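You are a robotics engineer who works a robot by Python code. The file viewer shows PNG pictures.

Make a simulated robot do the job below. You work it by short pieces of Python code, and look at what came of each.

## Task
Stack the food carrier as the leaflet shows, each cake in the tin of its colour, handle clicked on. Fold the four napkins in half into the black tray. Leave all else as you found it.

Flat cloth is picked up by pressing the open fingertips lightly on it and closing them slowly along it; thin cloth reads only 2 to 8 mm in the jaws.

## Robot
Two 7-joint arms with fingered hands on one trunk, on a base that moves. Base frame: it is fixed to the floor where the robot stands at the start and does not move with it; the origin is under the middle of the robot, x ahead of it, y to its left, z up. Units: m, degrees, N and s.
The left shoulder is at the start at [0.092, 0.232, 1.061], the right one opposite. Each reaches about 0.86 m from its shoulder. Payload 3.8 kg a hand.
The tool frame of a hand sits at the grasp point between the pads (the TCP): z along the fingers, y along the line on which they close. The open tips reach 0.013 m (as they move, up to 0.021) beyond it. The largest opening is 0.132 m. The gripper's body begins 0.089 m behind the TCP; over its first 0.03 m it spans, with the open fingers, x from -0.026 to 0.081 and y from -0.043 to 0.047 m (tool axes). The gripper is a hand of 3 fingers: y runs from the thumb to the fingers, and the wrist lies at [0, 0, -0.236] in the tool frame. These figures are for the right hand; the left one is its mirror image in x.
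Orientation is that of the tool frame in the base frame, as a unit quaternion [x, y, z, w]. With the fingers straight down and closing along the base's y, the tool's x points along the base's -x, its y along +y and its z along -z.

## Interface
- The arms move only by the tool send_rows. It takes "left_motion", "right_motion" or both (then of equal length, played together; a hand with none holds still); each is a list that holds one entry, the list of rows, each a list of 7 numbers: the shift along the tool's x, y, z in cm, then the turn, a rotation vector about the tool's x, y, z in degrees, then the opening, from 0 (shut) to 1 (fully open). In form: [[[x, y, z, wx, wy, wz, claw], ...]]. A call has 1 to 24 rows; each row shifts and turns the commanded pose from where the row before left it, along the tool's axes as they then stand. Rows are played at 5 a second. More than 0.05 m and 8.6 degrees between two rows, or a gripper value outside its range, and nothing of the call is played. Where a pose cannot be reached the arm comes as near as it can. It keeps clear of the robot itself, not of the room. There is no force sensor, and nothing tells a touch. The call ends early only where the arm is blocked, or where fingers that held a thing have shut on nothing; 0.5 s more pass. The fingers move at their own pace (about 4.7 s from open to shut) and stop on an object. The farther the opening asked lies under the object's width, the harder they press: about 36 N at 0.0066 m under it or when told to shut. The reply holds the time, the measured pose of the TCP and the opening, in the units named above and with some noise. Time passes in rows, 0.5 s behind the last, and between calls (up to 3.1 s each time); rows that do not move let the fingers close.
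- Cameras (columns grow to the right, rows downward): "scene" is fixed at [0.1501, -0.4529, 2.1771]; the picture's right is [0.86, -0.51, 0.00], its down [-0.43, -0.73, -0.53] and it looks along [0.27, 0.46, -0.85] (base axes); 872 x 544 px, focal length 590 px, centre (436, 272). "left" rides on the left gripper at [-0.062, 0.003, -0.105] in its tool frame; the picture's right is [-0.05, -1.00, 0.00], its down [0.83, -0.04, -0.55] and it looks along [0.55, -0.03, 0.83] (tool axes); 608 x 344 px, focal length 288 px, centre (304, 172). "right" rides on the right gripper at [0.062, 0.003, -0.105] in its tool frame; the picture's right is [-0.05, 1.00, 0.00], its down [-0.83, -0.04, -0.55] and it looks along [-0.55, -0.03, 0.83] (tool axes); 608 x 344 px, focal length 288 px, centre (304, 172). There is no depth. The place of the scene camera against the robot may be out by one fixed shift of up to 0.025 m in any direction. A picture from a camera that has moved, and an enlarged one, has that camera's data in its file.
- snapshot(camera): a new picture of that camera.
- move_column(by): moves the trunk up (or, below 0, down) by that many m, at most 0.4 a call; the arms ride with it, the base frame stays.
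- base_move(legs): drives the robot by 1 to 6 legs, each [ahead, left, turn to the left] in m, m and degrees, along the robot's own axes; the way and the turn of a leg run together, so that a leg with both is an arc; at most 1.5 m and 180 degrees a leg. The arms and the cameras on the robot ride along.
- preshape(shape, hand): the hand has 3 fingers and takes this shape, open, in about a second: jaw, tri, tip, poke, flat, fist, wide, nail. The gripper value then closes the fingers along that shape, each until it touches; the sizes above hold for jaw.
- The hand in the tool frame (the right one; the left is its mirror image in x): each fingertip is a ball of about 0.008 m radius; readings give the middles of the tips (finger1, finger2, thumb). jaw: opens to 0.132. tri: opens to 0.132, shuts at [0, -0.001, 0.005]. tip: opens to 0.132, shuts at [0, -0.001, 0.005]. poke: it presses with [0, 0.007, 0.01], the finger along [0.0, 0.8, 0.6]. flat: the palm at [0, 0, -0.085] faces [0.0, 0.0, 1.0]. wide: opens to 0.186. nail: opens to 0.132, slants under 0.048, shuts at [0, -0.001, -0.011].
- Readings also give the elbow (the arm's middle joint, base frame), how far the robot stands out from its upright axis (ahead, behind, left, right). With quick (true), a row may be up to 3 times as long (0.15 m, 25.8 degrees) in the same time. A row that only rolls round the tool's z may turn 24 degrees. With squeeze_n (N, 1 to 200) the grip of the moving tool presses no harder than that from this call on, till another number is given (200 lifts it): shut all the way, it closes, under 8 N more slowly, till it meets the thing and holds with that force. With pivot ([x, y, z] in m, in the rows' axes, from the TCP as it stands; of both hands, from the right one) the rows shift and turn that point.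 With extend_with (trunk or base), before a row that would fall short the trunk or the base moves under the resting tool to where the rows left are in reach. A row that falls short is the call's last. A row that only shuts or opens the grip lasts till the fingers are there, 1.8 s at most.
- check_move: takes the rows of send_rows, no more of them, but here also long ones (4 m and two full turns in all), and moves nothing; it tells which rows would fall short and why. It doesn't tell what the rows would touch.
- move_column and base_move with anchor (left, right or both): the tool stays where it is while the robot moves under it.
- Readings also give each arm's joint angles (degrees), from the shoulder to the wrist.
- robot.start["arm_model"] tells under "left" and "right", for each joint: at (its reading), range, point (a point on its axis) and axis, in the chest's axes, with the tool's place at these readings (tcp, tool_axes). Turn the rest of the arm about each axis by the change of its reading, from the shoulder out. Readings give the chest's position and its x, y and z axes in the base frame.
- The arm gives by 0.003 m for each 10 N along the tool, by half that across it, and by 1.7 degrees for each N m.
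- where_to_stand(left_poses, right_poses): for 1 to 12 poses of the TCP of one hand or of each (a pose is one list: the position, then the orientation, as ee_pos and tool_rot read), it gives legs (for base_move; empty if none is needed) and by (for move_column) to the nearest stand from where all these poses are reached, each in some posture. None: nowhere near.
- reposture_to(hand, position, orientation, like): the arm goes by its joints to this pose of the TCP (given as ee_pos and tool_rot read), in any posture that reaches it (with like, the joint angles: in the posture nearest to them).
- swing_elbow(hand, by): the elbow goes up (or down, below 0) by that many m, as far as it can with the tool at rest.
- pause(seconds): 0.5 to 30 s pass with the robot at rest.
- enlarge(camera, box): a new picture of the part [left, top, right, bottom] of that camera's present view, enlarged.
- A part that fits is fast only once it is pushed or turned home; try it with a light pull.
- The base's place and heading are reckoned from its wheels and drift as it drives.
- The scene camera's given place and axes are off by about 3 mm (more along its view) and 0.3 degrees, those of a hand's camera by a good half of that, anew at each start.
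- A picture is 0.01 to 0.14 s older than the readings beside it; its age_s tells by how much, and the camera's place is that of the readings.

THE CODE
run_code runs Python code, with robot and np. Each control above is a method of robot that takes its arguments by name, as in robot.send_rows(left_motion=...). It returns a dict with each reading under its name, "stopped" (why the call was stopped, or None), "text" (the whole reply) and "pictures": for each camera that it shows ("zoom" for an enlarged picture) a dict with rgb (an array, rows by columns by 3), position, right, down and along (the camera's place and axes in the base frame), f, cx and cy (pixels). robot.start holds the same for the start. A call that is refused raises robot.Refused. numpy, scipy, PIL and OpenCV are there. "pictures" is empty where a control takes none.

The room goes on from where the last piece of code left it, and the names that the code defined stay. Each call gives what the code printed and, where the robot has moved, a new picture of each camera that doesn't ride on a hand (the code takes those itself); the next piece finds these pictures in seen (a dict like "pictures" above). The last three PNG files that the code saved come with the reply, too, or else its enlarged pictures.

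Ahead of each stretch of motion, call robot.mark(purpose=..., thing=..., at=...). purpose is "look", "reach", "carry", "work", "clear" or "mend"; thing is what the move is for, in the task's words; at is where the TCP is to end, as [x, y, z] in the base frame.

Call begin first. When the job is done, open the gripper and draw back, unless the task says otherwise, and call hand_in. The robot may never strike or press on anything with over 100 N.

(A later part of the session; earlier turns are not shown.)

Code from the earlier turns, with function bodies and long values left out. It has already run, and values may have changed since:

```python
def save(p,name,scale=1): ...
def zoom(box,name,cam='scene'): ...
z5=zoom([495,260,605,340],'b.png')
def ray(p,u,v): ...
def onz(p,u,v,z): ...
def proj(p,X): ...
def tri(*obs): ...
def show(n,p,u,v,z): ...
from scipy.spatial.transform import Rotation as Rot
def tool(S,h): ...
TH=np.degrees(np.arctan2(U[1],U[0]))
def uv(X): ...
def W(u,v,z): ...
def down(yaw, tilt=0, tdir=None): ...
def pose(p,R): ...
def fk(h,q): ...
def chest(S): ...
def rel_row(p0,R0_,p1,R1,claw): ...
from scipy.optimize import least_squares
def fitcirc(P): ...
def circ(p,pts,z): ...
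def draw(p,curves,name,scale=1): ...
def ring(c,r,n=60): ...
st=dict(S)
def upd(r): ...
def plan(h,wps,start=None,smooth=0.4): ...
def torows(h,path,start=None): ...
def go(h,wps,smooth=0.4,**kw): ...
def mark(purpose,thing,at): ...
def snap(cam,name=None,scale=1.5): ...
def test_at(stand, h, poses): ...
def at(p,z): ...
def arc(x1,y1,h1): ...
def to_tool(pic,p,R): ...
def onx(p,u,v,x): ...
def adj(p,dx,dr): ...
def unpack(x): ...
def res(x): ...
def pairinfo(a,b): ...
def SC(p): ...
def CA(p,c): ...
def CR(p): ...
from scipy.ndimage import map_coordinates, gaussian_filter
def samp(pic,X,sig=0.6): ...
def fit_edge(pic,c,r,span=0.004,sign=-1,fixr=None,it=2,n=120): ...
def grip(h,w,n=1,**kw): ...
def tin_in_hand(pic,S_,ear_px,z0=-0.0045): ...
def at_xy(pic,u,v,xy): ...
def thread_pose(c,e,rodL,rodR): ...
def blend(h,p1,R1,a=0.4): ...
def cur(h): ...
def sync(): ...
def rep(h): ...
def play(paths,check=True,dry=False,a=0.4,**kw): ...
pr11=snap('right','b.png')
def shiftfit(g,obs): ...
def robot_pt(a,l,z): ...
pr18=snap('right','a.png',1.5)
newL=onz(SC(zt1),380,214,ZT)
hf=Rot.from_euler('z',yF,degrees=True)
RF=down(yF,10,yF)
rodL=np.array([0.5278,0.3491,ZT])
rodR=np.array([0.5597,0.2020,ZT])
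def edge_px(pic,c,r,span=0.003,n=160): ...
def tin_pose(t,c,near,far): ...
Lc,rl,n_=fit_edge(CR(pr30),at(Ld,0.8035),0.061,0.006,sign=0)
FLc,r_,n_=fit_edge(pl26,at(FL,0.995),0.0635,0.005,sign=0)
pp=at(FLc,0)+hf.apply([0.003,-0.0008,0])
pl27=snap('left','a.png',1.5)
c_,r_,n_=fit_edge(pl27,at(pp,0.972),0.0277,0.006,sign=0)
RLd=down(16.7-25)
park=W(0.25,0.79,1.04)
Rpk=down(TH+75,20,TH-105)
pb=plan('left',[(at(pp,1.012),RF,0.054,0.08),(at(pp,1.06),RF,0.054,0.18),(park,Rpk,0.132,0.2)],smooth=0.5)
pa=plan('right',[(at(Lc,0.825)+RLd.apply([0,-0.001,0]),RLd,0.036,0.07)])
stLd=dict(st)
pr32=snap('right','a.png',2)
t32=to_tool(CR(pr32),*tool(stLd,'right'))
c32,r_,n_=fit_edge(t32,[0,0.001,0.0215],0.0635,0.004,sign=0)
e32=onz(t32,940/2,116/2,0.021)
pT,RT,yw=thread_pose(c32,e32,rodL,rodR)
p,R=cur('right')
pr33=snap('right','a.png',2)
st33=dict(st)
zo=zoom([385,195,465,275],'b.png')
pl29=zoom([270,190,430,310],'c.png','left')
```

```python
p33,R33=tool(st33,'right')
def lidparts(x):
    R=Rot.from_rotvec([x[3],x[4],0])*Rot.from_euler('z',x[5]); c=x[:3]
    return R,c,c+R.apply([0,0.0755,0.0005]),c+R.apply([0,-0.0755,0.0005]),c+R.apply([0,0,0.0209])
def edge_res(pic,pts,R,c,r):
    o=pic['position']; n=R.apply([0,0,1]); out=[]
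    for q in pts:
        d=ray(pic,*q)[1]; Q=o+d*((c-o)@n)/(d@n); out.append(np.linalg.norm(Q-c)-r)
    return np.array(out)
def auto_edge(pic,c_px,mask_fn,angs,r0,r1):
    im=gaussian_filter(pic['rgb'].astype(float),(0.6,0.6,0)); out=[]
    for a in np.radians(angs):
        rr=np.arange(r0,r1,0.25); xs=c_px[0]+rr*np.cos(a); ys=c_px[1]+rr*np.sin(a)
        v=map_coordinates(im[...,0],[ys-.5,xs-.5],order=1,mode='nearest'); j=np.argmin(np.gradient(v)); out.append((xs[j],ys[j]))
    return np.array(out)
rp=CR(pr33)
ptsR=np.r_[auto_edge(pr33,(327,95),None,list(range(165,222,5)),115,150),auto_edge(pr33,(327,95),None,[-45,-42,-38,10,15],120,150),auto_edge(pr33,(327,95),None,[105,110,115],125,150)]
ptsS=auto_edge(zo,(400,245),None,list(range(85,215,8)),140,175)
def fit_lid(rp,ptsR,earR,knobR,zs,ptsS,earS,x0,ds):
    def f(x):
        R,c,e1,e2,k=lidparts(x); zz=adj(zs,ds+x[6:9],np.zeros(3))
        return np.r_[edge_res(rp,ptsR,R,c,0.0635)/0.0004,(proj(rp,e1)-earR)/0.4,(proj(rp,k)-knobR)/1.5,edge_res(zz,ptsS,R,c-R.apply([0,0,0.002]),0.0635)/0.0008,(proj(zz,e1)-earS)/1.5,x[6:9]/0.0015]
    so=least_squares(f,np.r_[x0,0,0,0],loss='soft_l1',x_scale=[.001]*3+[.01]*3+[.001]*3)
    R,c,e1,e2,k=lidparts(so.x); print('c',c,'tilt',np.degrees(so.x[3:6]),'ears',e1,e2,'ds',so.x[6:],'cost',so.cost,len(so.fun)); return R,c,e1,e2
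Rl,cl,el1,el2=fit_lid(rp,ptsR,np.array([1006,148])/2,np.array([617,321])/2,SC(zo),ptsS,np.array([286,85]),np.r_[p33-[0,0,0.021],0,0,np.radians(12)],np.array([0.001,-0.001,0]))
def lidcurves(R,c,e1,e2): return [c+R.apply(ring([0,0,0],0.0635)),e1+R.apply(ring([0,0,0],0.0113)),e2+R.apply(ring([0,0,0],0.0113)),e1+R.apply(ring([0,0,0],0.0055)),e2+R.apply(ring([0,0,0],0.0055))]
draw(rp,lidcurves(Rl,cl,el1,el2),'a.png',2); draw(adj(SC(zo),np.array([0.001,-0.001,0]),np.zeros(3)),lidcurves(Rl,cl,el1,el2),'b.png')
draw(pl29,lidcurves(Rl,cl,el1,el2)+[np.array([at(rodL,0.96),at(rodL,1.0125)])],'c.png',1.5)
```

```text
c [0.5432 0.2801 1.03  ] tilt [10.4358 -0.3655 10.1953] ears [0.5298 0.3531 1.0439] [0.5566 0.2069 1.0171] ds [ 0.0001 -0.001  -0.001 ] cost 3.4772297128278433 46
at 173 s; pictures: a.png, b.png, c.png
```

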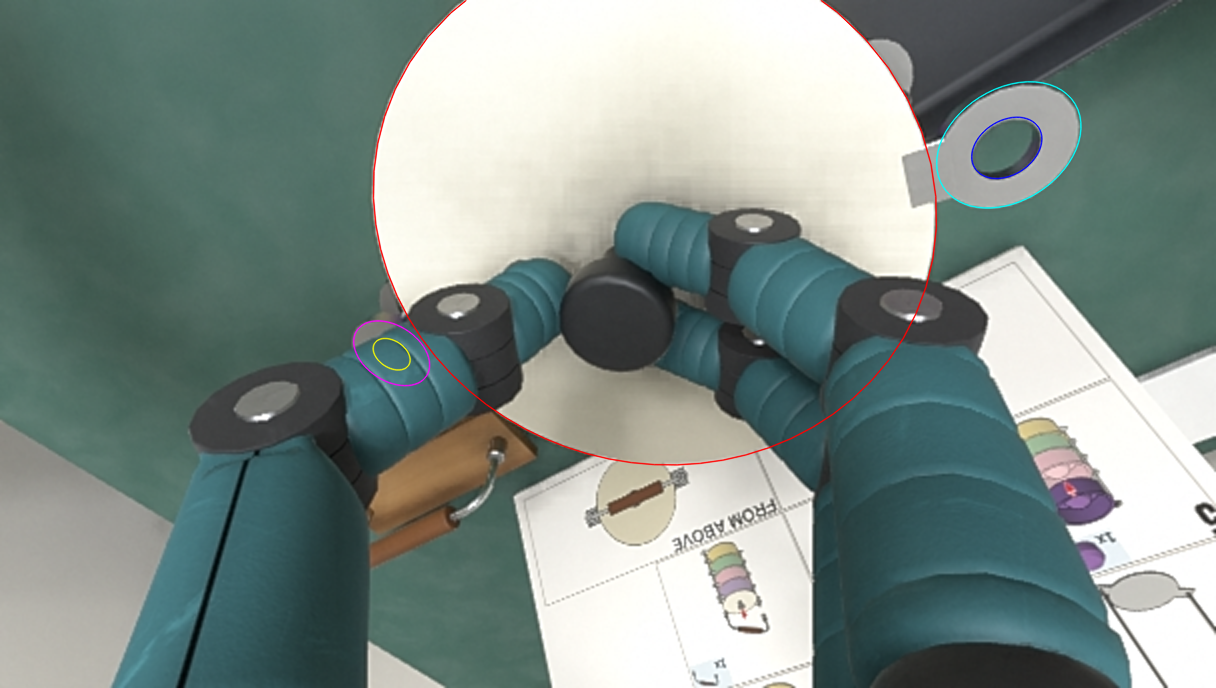

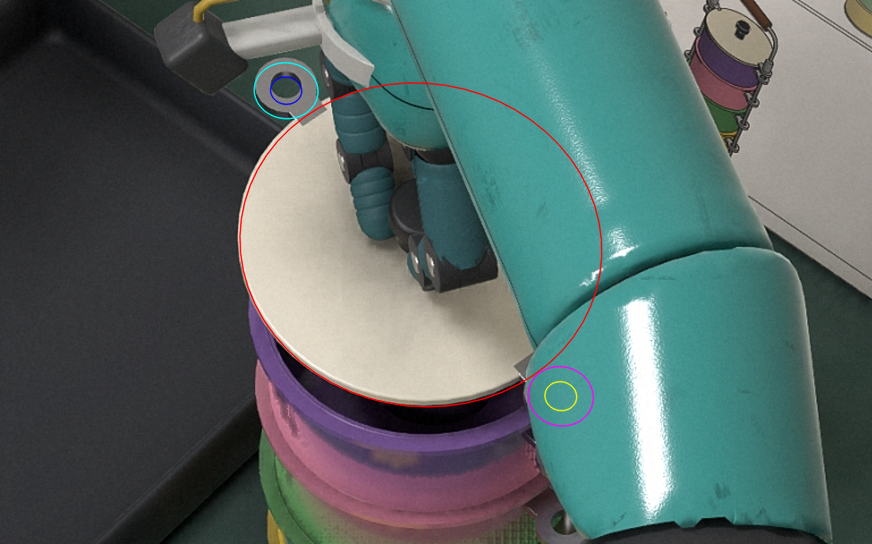

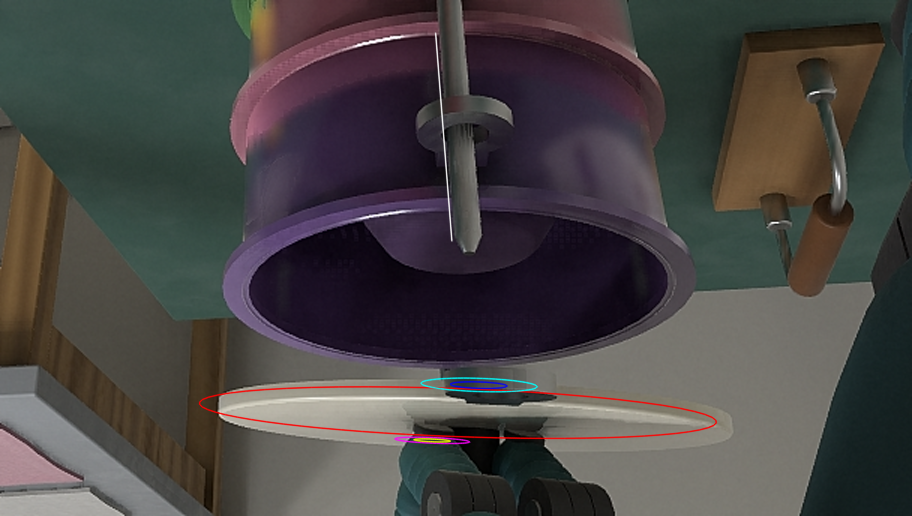

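```python
def place_obj(p,R,co,Ro,c_des,R_des):
    D=R_des*Ro.inv(); return np.array(c_des)+D.apply(p-co),D*R
mid,_,yR=pairinfo(rodL,rodR); Rdes=Rot.from_euler('z',yR,degrees=True)
pN,RN=place_obj(p33,R33,cl,Rl,at(mid,1.024),Rdes)
pM,RM=place_obj(p33,R33,cl,Rl,at((mid+cl)/2,1.031),Rot.from_rotvec([np.radians(3),0,0])*Rdes)
go('right',[(pM,RM,None,0.04),(pN,RN,None,0.03)])
pr34=snap('right'); st34=dict(st); p34,R34=tool(st34,'right')
zo=zoom([385,195,465,275],'b.png')
pl29=zoom([270,190,430,310],'c.png','left')
D=R34*R33.inv(); mv=lambda X:p34+D.apply(X-p33)
cur_=(D*Rl,mv(cl),mv(el1),mv(el2)); print(cur_[1:],rodL,rodR,np.degrees(cur_[0].as_rotvec()))
draw(CR(pr34),lidcurves(*cur_)+[np.array([at(rodL,0.96),at(rodL,1.0125)])],'a.png',2)
draw(adj(SC(zo),np.array([0.001,-0.001,0]),np.zeros(3)),lidcurves(*cur_),'b.png')
```

```text
right [0.5432 0.2742 1.0419] uv [0.2441 0.5473] w 0.0146 q [150.4, 36.3, -80.5, 87.8, 121.0, -104.5, 0.7] elb [0.473, 0.0291, 1.2369]
  err mm [-0.2559 -0.4405  0.5717] deg [-0.06 -0.21  0.16] rows 5
(array([0.5436, 0.2751, 1.0246]), array([0.5273, 0.3488, 1.0249]), array([0.5598, 0.2014, 1.0252])) [0.5278 0.3491 1.0135] [0.5597 0.202  1.0135] [-0.0774 -0.2034 12.3964]
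at 175 s; pictures: scene, c.png, a.png, b.png
```

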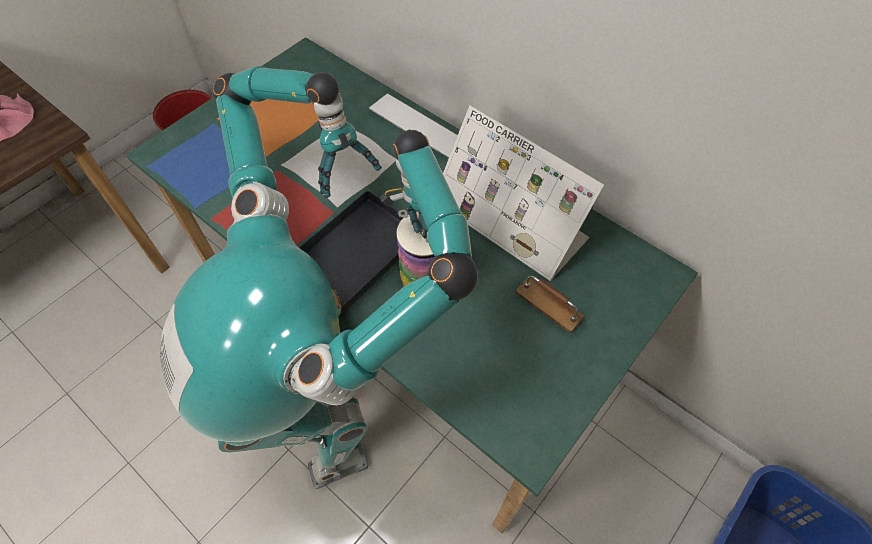

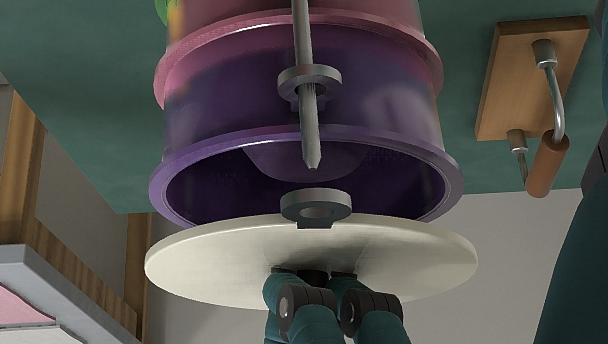

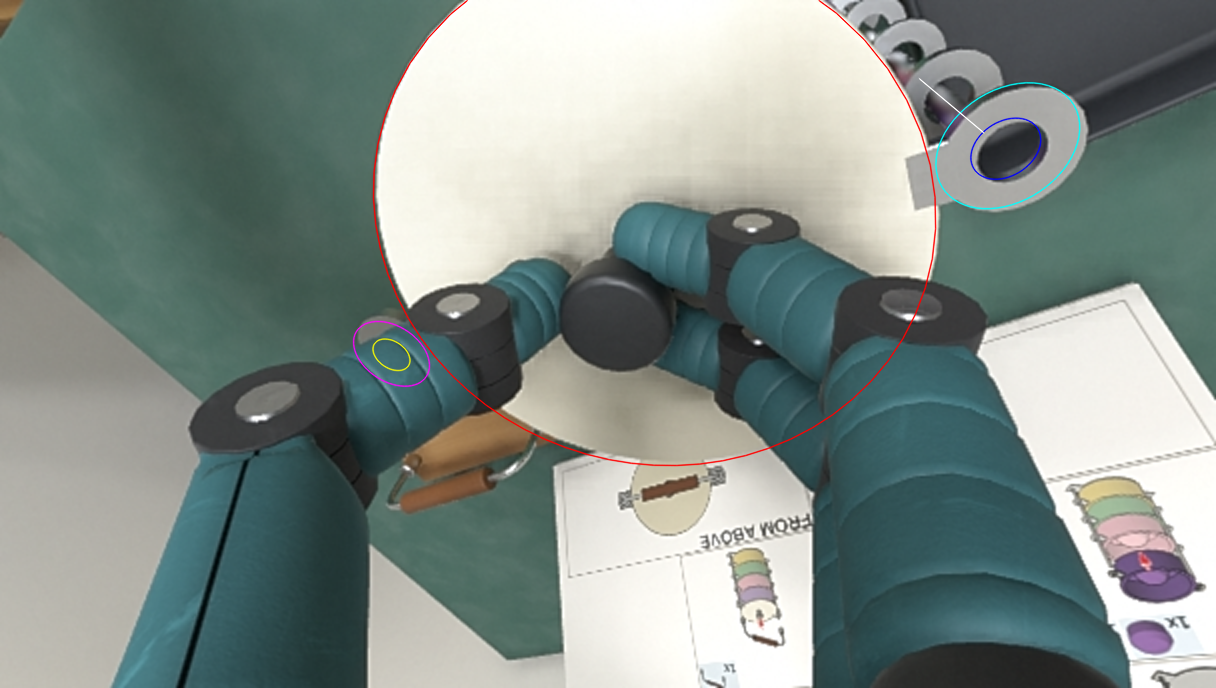

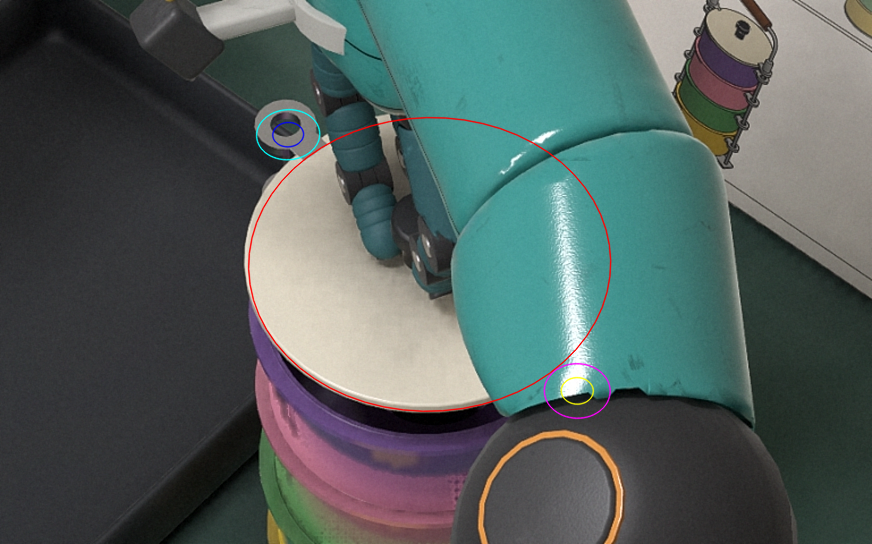

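```python
rp=CR(pr34)
ptsR=np.r_[auto_edge(pr34,(328,95),None,list(range(165,222,5)),115,150),auto_edge(pr34,(328,95),None,[-45,-42,-38,10,15],120,146),auto_edge(pr34,(328,95),None,[105,110,115],125,142)]
ptsS=auto_edge(zo,(420,255),None,list(range(85,215,8)),140,182)
Rl2,cl2,e1b,e2b=fit_lid(rp,ptsR,np.array([1011,150])/2,np.array([615,321])/2,SC(zo),ptsS,np.array([285,124]),np.r_[cur_[1],0,0,np.radians(12)],np.array([0.001,-0.001,0]))
print('scene ear rel rod',onz(SC(zo),285,124,e1b[2]+0.001)-newL, 'told',e1b-rodL,e2b-rodR)
zfar=zoom([160,140,230,190],'a.png','right')
draw(CR(zfar),lidcurves(Rl2,cl2,e1b,e2b)+[np.array([at(rodR,0.96),at(rodR,1.0125)])],'a.png',1.5)
zq=zoom([440,20,560,115],'c.png','right')
draw(CR(zq),[np.array([at(rodL,z) for z in (0.95,1.012)]),ring(at(rodL,1.0125),0.0013),ring(at(rodL,1.005),0.003),ring(at(rodL,0.985),0.003)],'c.png',1.5)
```

```text
c [0.5432 0.2752 1.0246] tilt [ 1.9503  0.1698 12.6338] ears [0.5267 0.3489 1.0277] [0.5597 0.2016 1.0225] ds [ 0.0003 -0.0015 -0.0012] cost 3.923299557648491 46
scene ear rel rod [-0.0004  0.0014  0.0152] told [-0.0011 -0.0002  0.0142] [ 0.     -0.0004  0.009 ]
at 175 s; pictures: a.png, c.png
```

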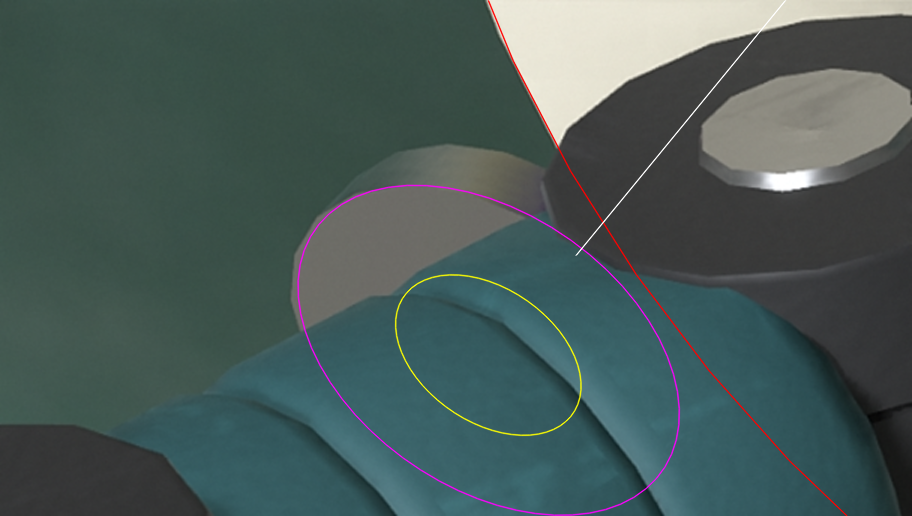

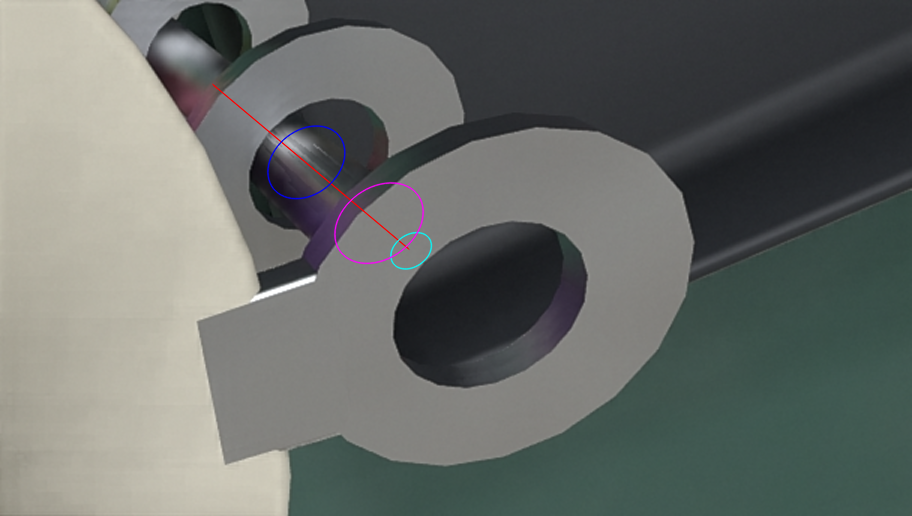

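```python
m2=mid+[0.0004,-0.0003,0]
pN,RN=place_obj(p34,R34,cl2,Rl2,at(m2,1.021),Rdes)
go('right',[(pN,RN,None,0.03),(pN-[0,0,0.0215],RN,None,0.03)])
pr35=snap('right','a.png',2)
pl30=zoom([270,190,430,310],'c.png','left')
```

```text
right [0.5441 0.2746 1.0176] uv [0.2451 0.5473] w 0.0146 q [148.7, 35.0, -81.9, 89.5, 119.1, -103.5, 2.4] elb [0.479, 0.034, 1.2271]
  err mm [ 0.037  -0.1955  0.7706] deg [-0.03 -0.04  0.05] rows 7
at 176 s; pictures: scene, a.png, c.png
```

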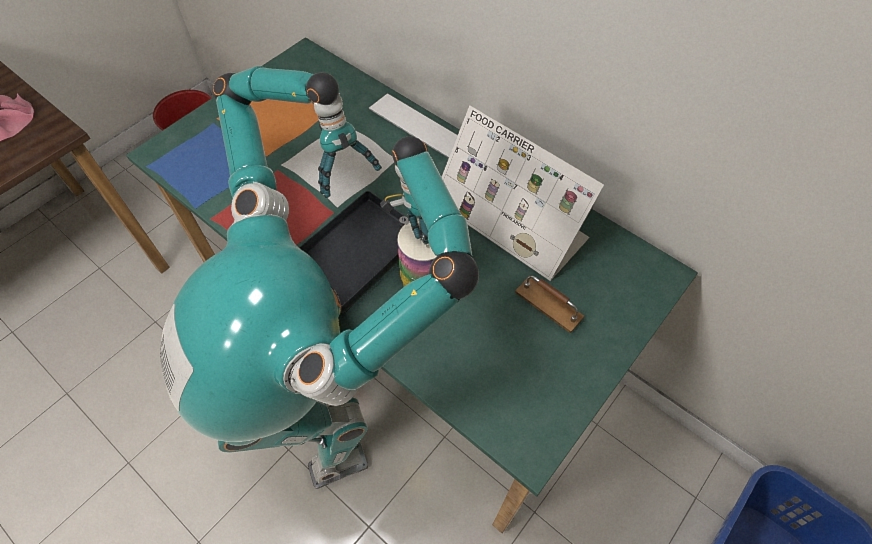

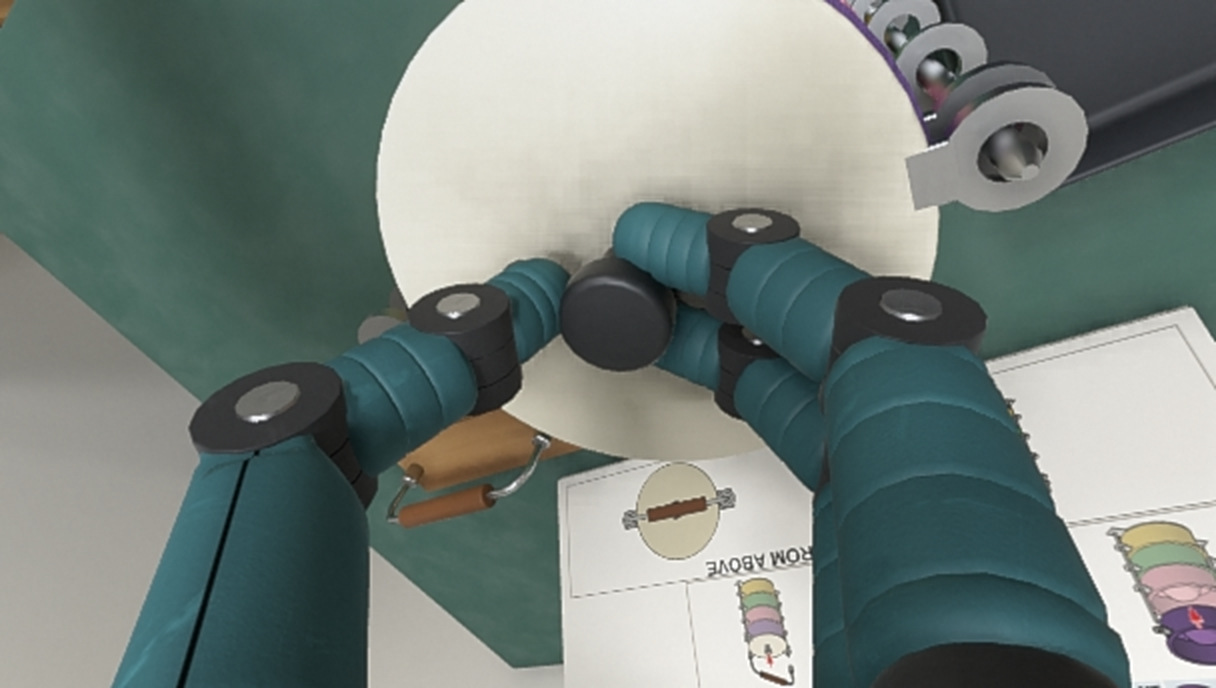

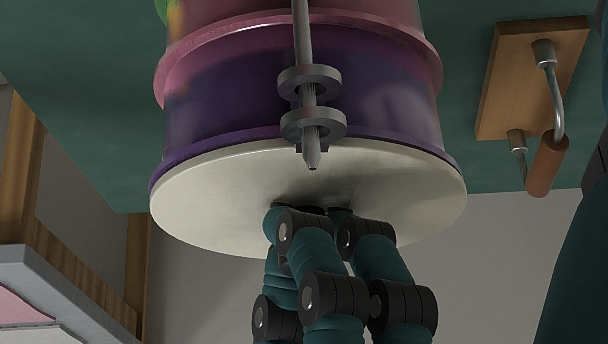

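```python
oR=np.array([0.0045,0,0])
def CRo(p,o): return adj(CR(p),-np.array(o,float),np.zeros(3))
a11=CRo(pr11,[0.0044,0,0]); a18=CRo(pr18,[0.002,0.002,0])
print('bar end L',tri((SC(z5),366,148),(a11,638/1.5,439/1.5),(a18,692/1.5,60/1.5)))
print('bar end R',tri((SC(z5),555,280),(a11,498/1.5,497/1.5),(a18,540/1.5,165/1.5)))
print('sock top L',tri((SC(z5),283,159),(a11,662/1.5,344/1.5)))
print('sock top R',tri((SC(z5),604,390),(a11,458/1.5,441/1.5)))
print('sock bot L',tri((SC(z5),279,178),(a11,653/1.5,328/1.5)))
print('sock bot R',tri((SC(z5),596,407),(a11,458/1.5,429/1.5)))
mark('clear','lid',cur('right')[0]+[0,0,0.06])
grip('right',0.045)
Hc=np.array([0.795,0.05,0.86])
p,R=cur('right')
RH=down(17.5-90)
mark('reach','handle',[0.80,0.048,0.865])
go('right',[(p+[0,0,0.045],None,0.05,0.12),(at(p*0.5+Hc*0.5,1.03),down(-45),0.05,0.2),(at(Hc+[0.005,0,0],0.93),RH,0.05,0.18)])
pr36=snap('right','a.png',2); st36=dict(st)
zv8=zoom([385,200,475,310],'b.png')
zv9=zoom([505,265,595,340],'c.png')
```

```text
bar end L (array([0.7751, 0.0905, 0.8734]), [0.0007, 0.0003, 0.0006])
bar end R (array([0.801 , 0.0073, 0.8736]), [0.0014, 0.0004, 0.001])
sock top L (array([0.7677, 0.1219, 0.8261]), [0.0002, 0.0002])
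sock top R (array([ 0.8142, -0.0223,  0.8228]), [0.0011, 0.0011])
sock bot L (array([0.7677, 0.1216, 0.8126]), [0.0, 0.0])
sock bot R (array([ 0.8128, -0.0226,  0.8132]), [0.0001, 0.0001])
right w 0.0512 [[0.0123, 0.0341, 0.0039], [-0.0124, 0.0356, 0.005], [0.0007, -0.0317, 0.0041]] [0.5438, 0.274, 1.0205] t 177.9
right [0.7997 0.0504 0.9293] uv [0.4128 0.2516] w 0.0502 q [130.1, 41.0, -90.4, 37.2, 107.1, -95.2, 2.4] elb [0.512, -0.023, 1.13]
  err mm [-0.3  0.4 -0.7] deg [ 0.16  0.02 -0.25] rows 15
at 181 s; pictures: scene, a.png, b.png, c.png
```

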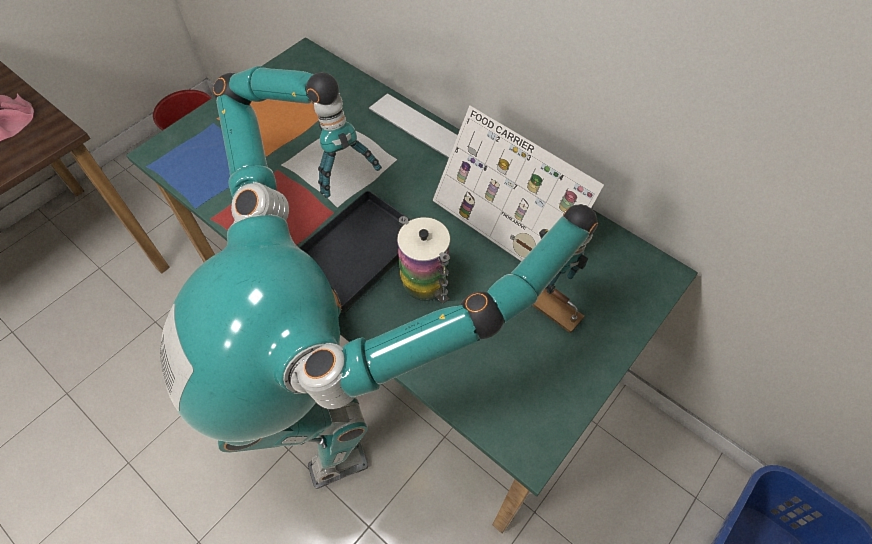

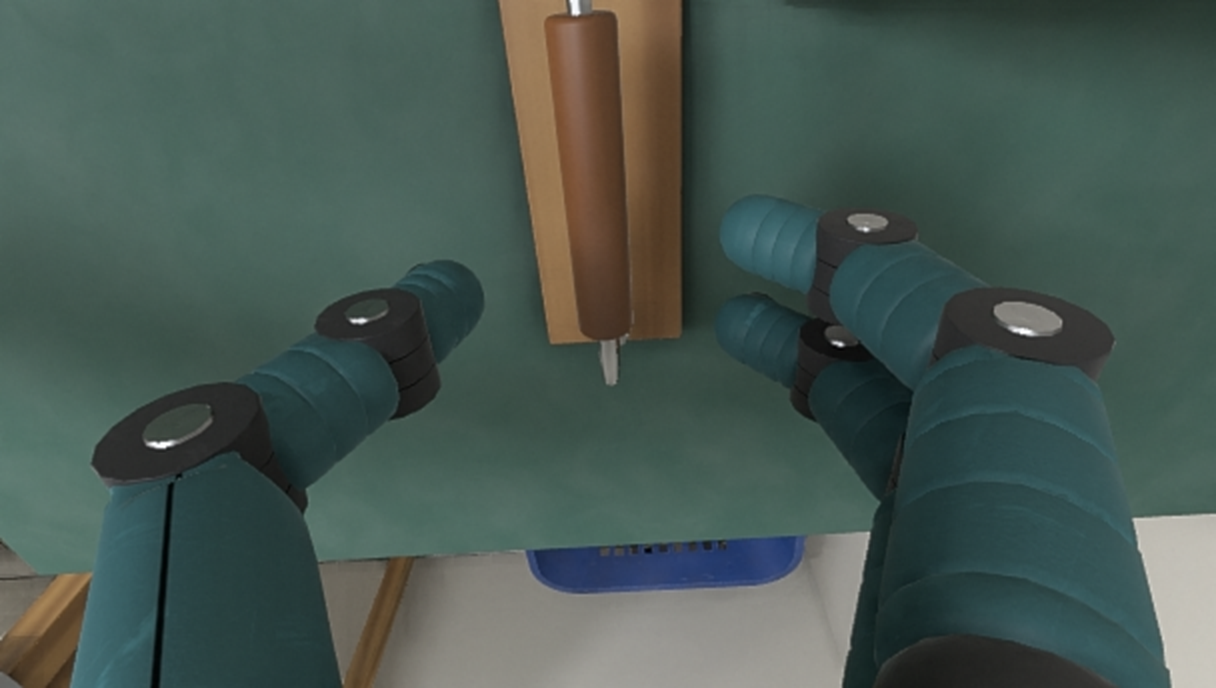

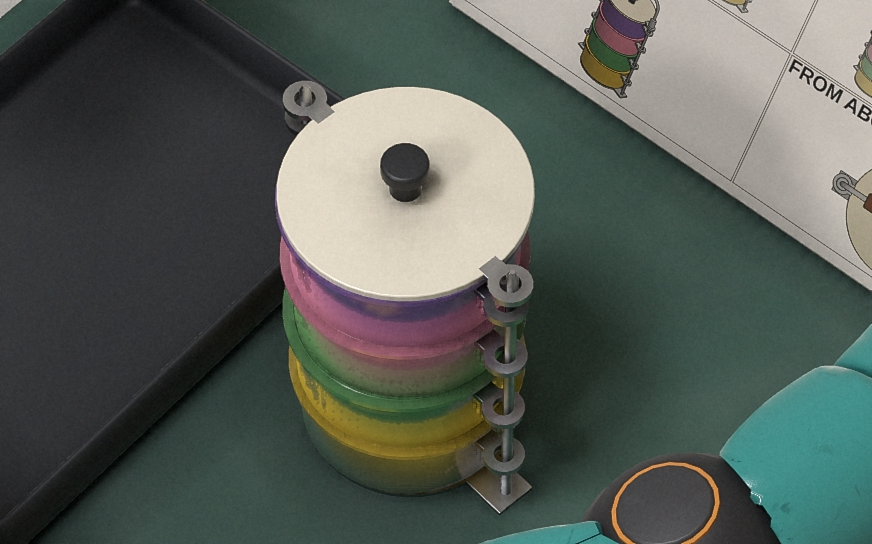

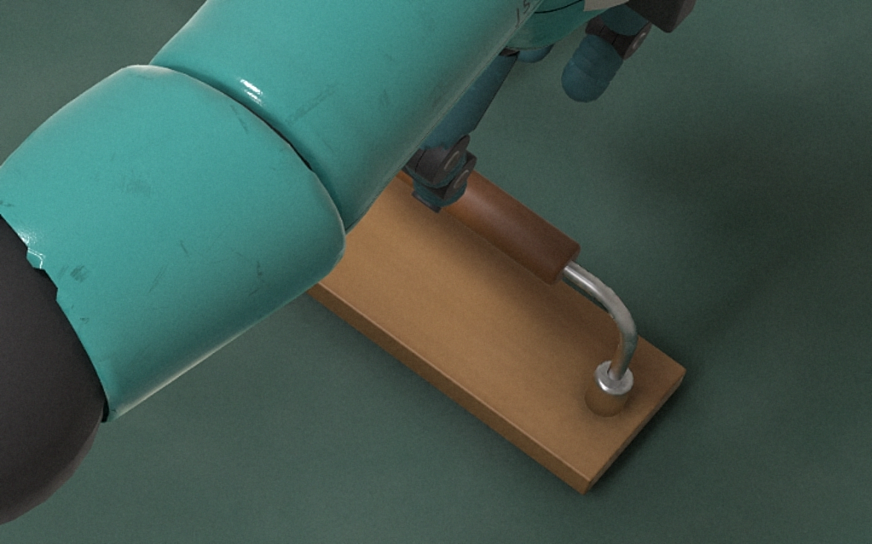

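```python
b1=onz(CR(pr36),581/2,22/2,0.8735); b2=onz(CR(pr36),605/2,328/2,0.8735); mB,dB,yB=pairinfo(b1,b2); print(b1,b2,mB,dB,yB)
print('width',np.linalg.norm(onz(CR(pr36),545/2,30/2,0.8735)-onz(CR(pr36),617/2,27/2,0.8735)))
print('far socket',onz(CR(pr36),616/2,335/2,0.826))
RH=down(yB-90)
go('right',[(at(mB,0.878),RH,0.036,0.07)],a=0.6)
pr37=snap('right','a.png',1.5)
grip('right',0.0,n=2,squeeze_n=40); stH=dict(st)
pr38=snap('right','b.png',1.5)
zv10=zoom([505,265,595,340],'c.png')
```

```text
[0.7804 0.096  0.8735] [0.8073 0.0124 0.8735] [0.7938 0.0542 0.8735] 0.0878 17.86
width 0.01766917560915087
far socket [ 0.8193 -0.0186  0.826 ]
right [0.7941 0.0543 0.8784] uv [0.4088 0.2571] w 0.0356 q [127.1, 43.7, -93.4, 46.1, 108.5, -88.6, 6.3] elb [0.511, -0.042, 1.1131]
  err mm [0.2522 0.091  0.4   ] deg [0.   0.   0.12] rows 6
right w 0.0133 [[0.012, 0.0141, 0.0053], [-0.012, 0.0137, 0.0045], [0.0003, -0.0139, 0.0023]] [0.7942, 0.0543, 0.8779] t 184.8
at 185 s; pictures: scene, a.png, b.png, c.png
```

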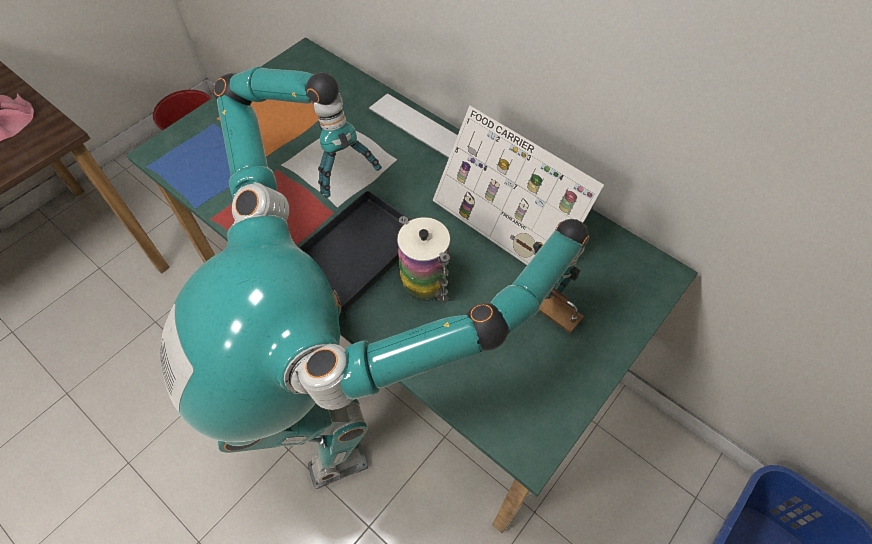

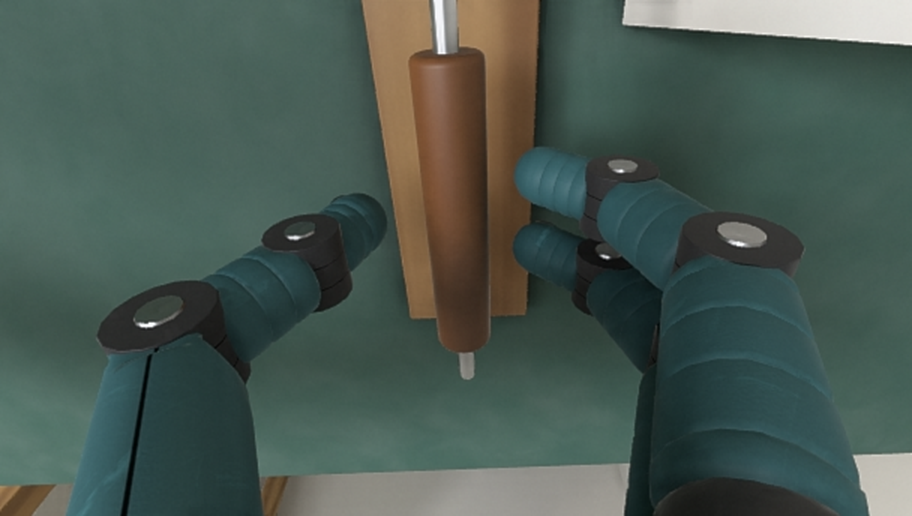

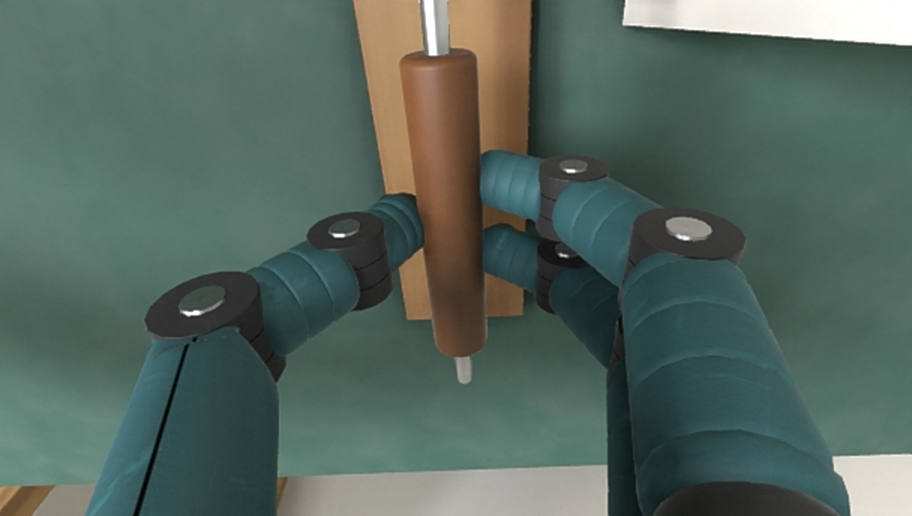

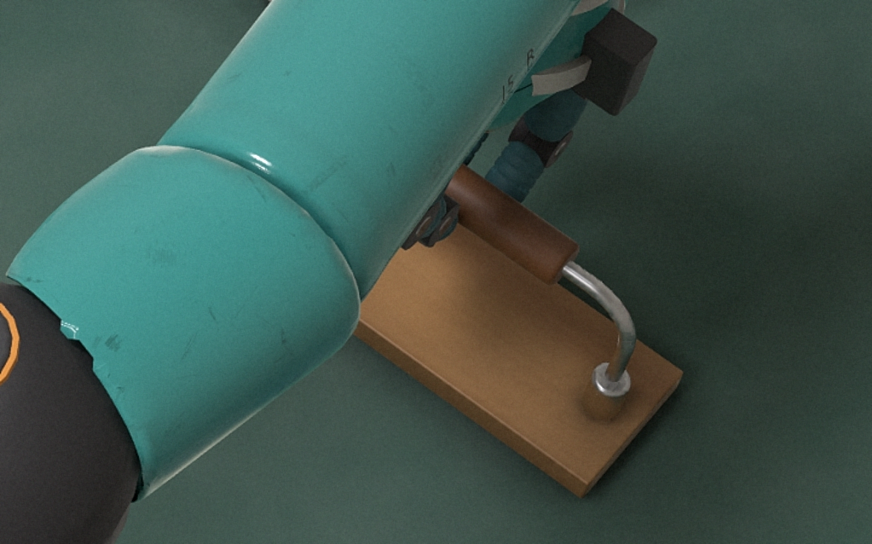

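```python
mark('carry','handle',[0.544,0.275,1.07])
p,R=cur('right')
go('right',[(p+[0,0,0.035],None,None,0.05)])
zv11=zoom([505,265,595,340],'a.png')
pl31=zoom([390,180,470,270],'b.png','left')
pr39=snap('right','c.png',1.5); st39=dict(st)
```

```text
right [0.7948 0.0543 0.9133] uv [0.4095 0.2569] w 0.0133 q [129.7, 43.0, -92.1, 42.8, 108.4, -92.6, 4.8] elb [0.5101, -0.0341, 1.1271]
  err mm [0.8009 0.0364 0.06  ] deg [0.   0.   0.05] rows 6
at 186 s; pictures: scene, a.png, b.png, c.png
```

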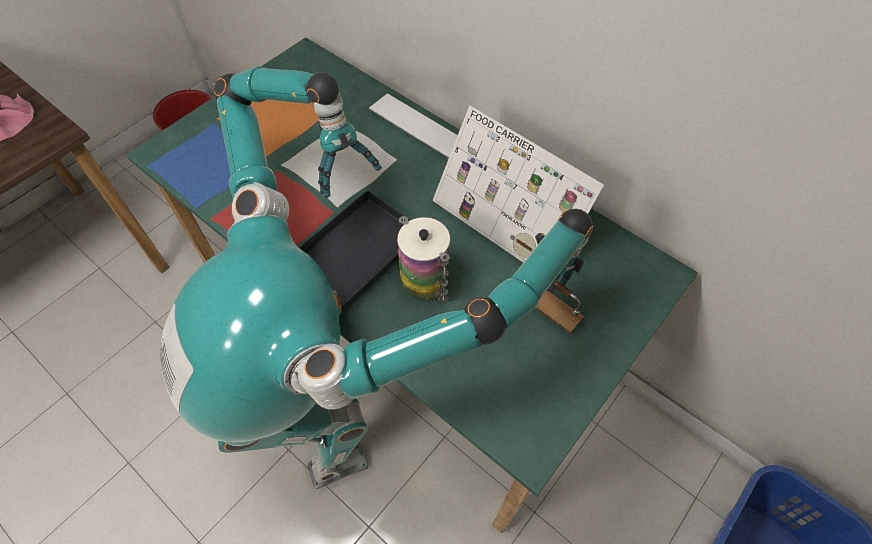

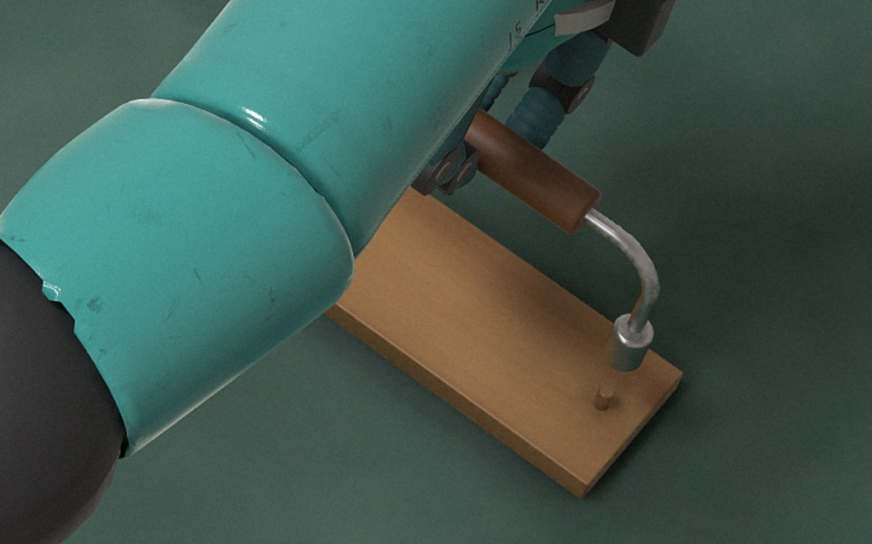

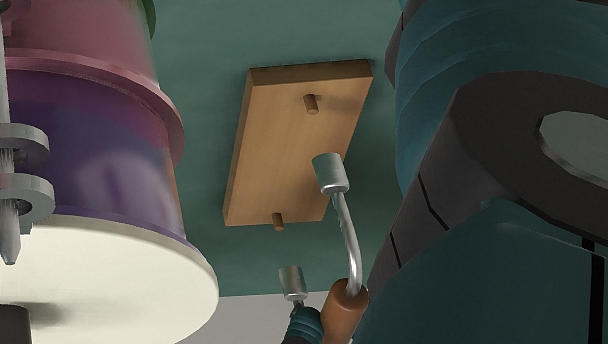

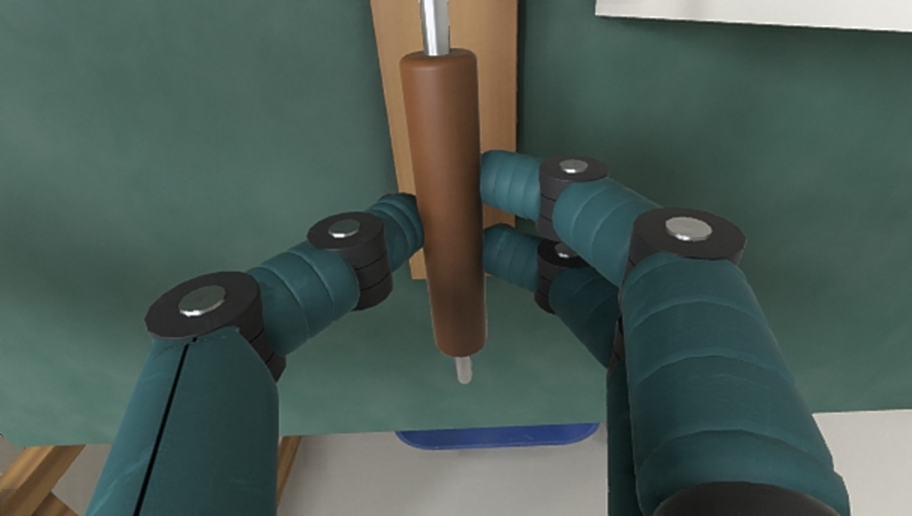

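```python
RHF=down(yR-90)
pH=mid-RHF.apply([0,0.0005,0])
p,R=cur('right')
go('right',[(at(p*0.75+pH*0.25,1.04),RHF,None,0.2),(at(p*0.4+pH*0.6,1.105),RHF,None,0.2),(at(pH,1.105),RHF,None,0.18),(at(pH,1.089),RHF,None,0.05)])
st40=dict(st); pr40=snap('right','c.png',1.5)
zo=zoom([385,175,465,275],'a.png')
pl32=zoom([290,215,420,344],'b.png','left')
```

```text
right [0.543  0.2758 1.0885] uv [0.2445 0.5488] w 0.0133 q [156.4, 42.8, -83.5, 86.9, 128.6, -97.8, 63.3] elb [0.4479, -0.001, 1.267]
  err mm [-0.2614  0.356  -0.5   ] deg [ 0.05  0.25 -0.15] rows 15
at 190 s; pictures: scene, c.png, a.png, b.png
```

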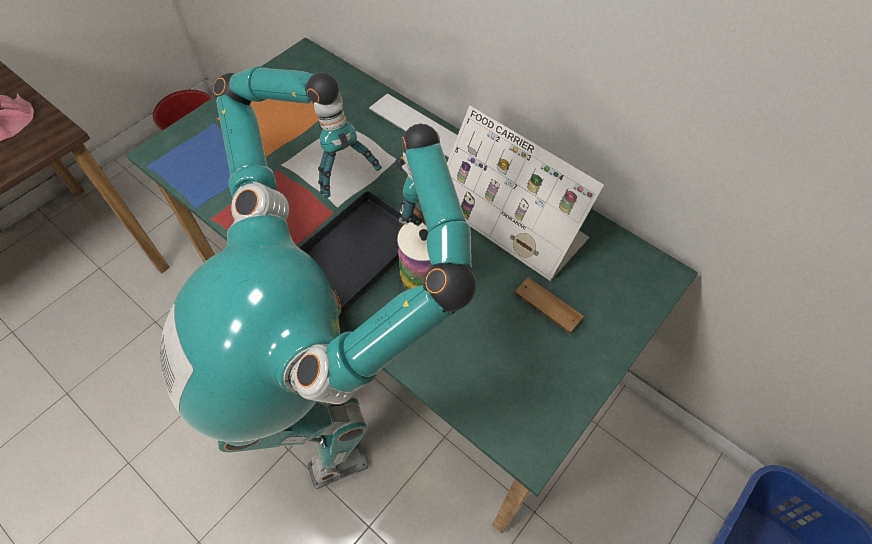

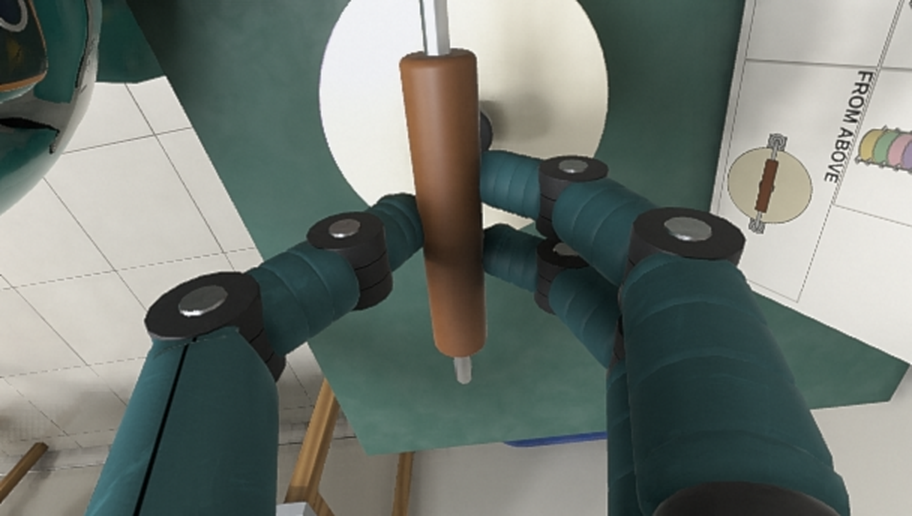

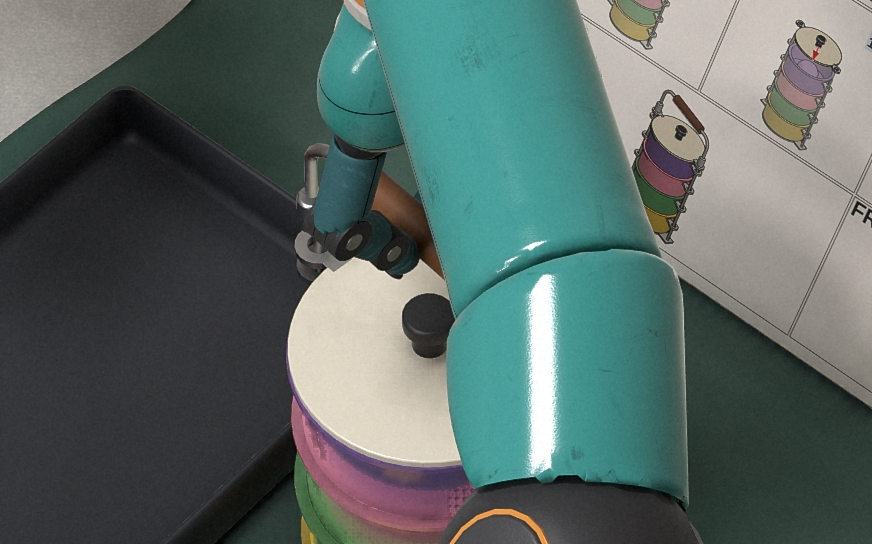

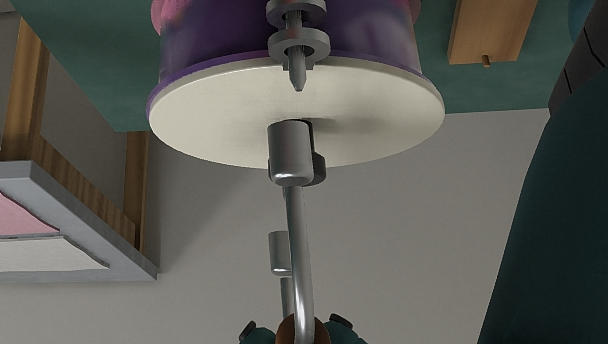

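```python
zo=zoom([388,192,424,232],'a.png')
pl33=zoom([315,230,375,290],'b.png','left')
pl34=zoom([315,284,375,344],'c.png','left')
```

```text
at 190 s; pictures: a.png, b.png, c.png
```

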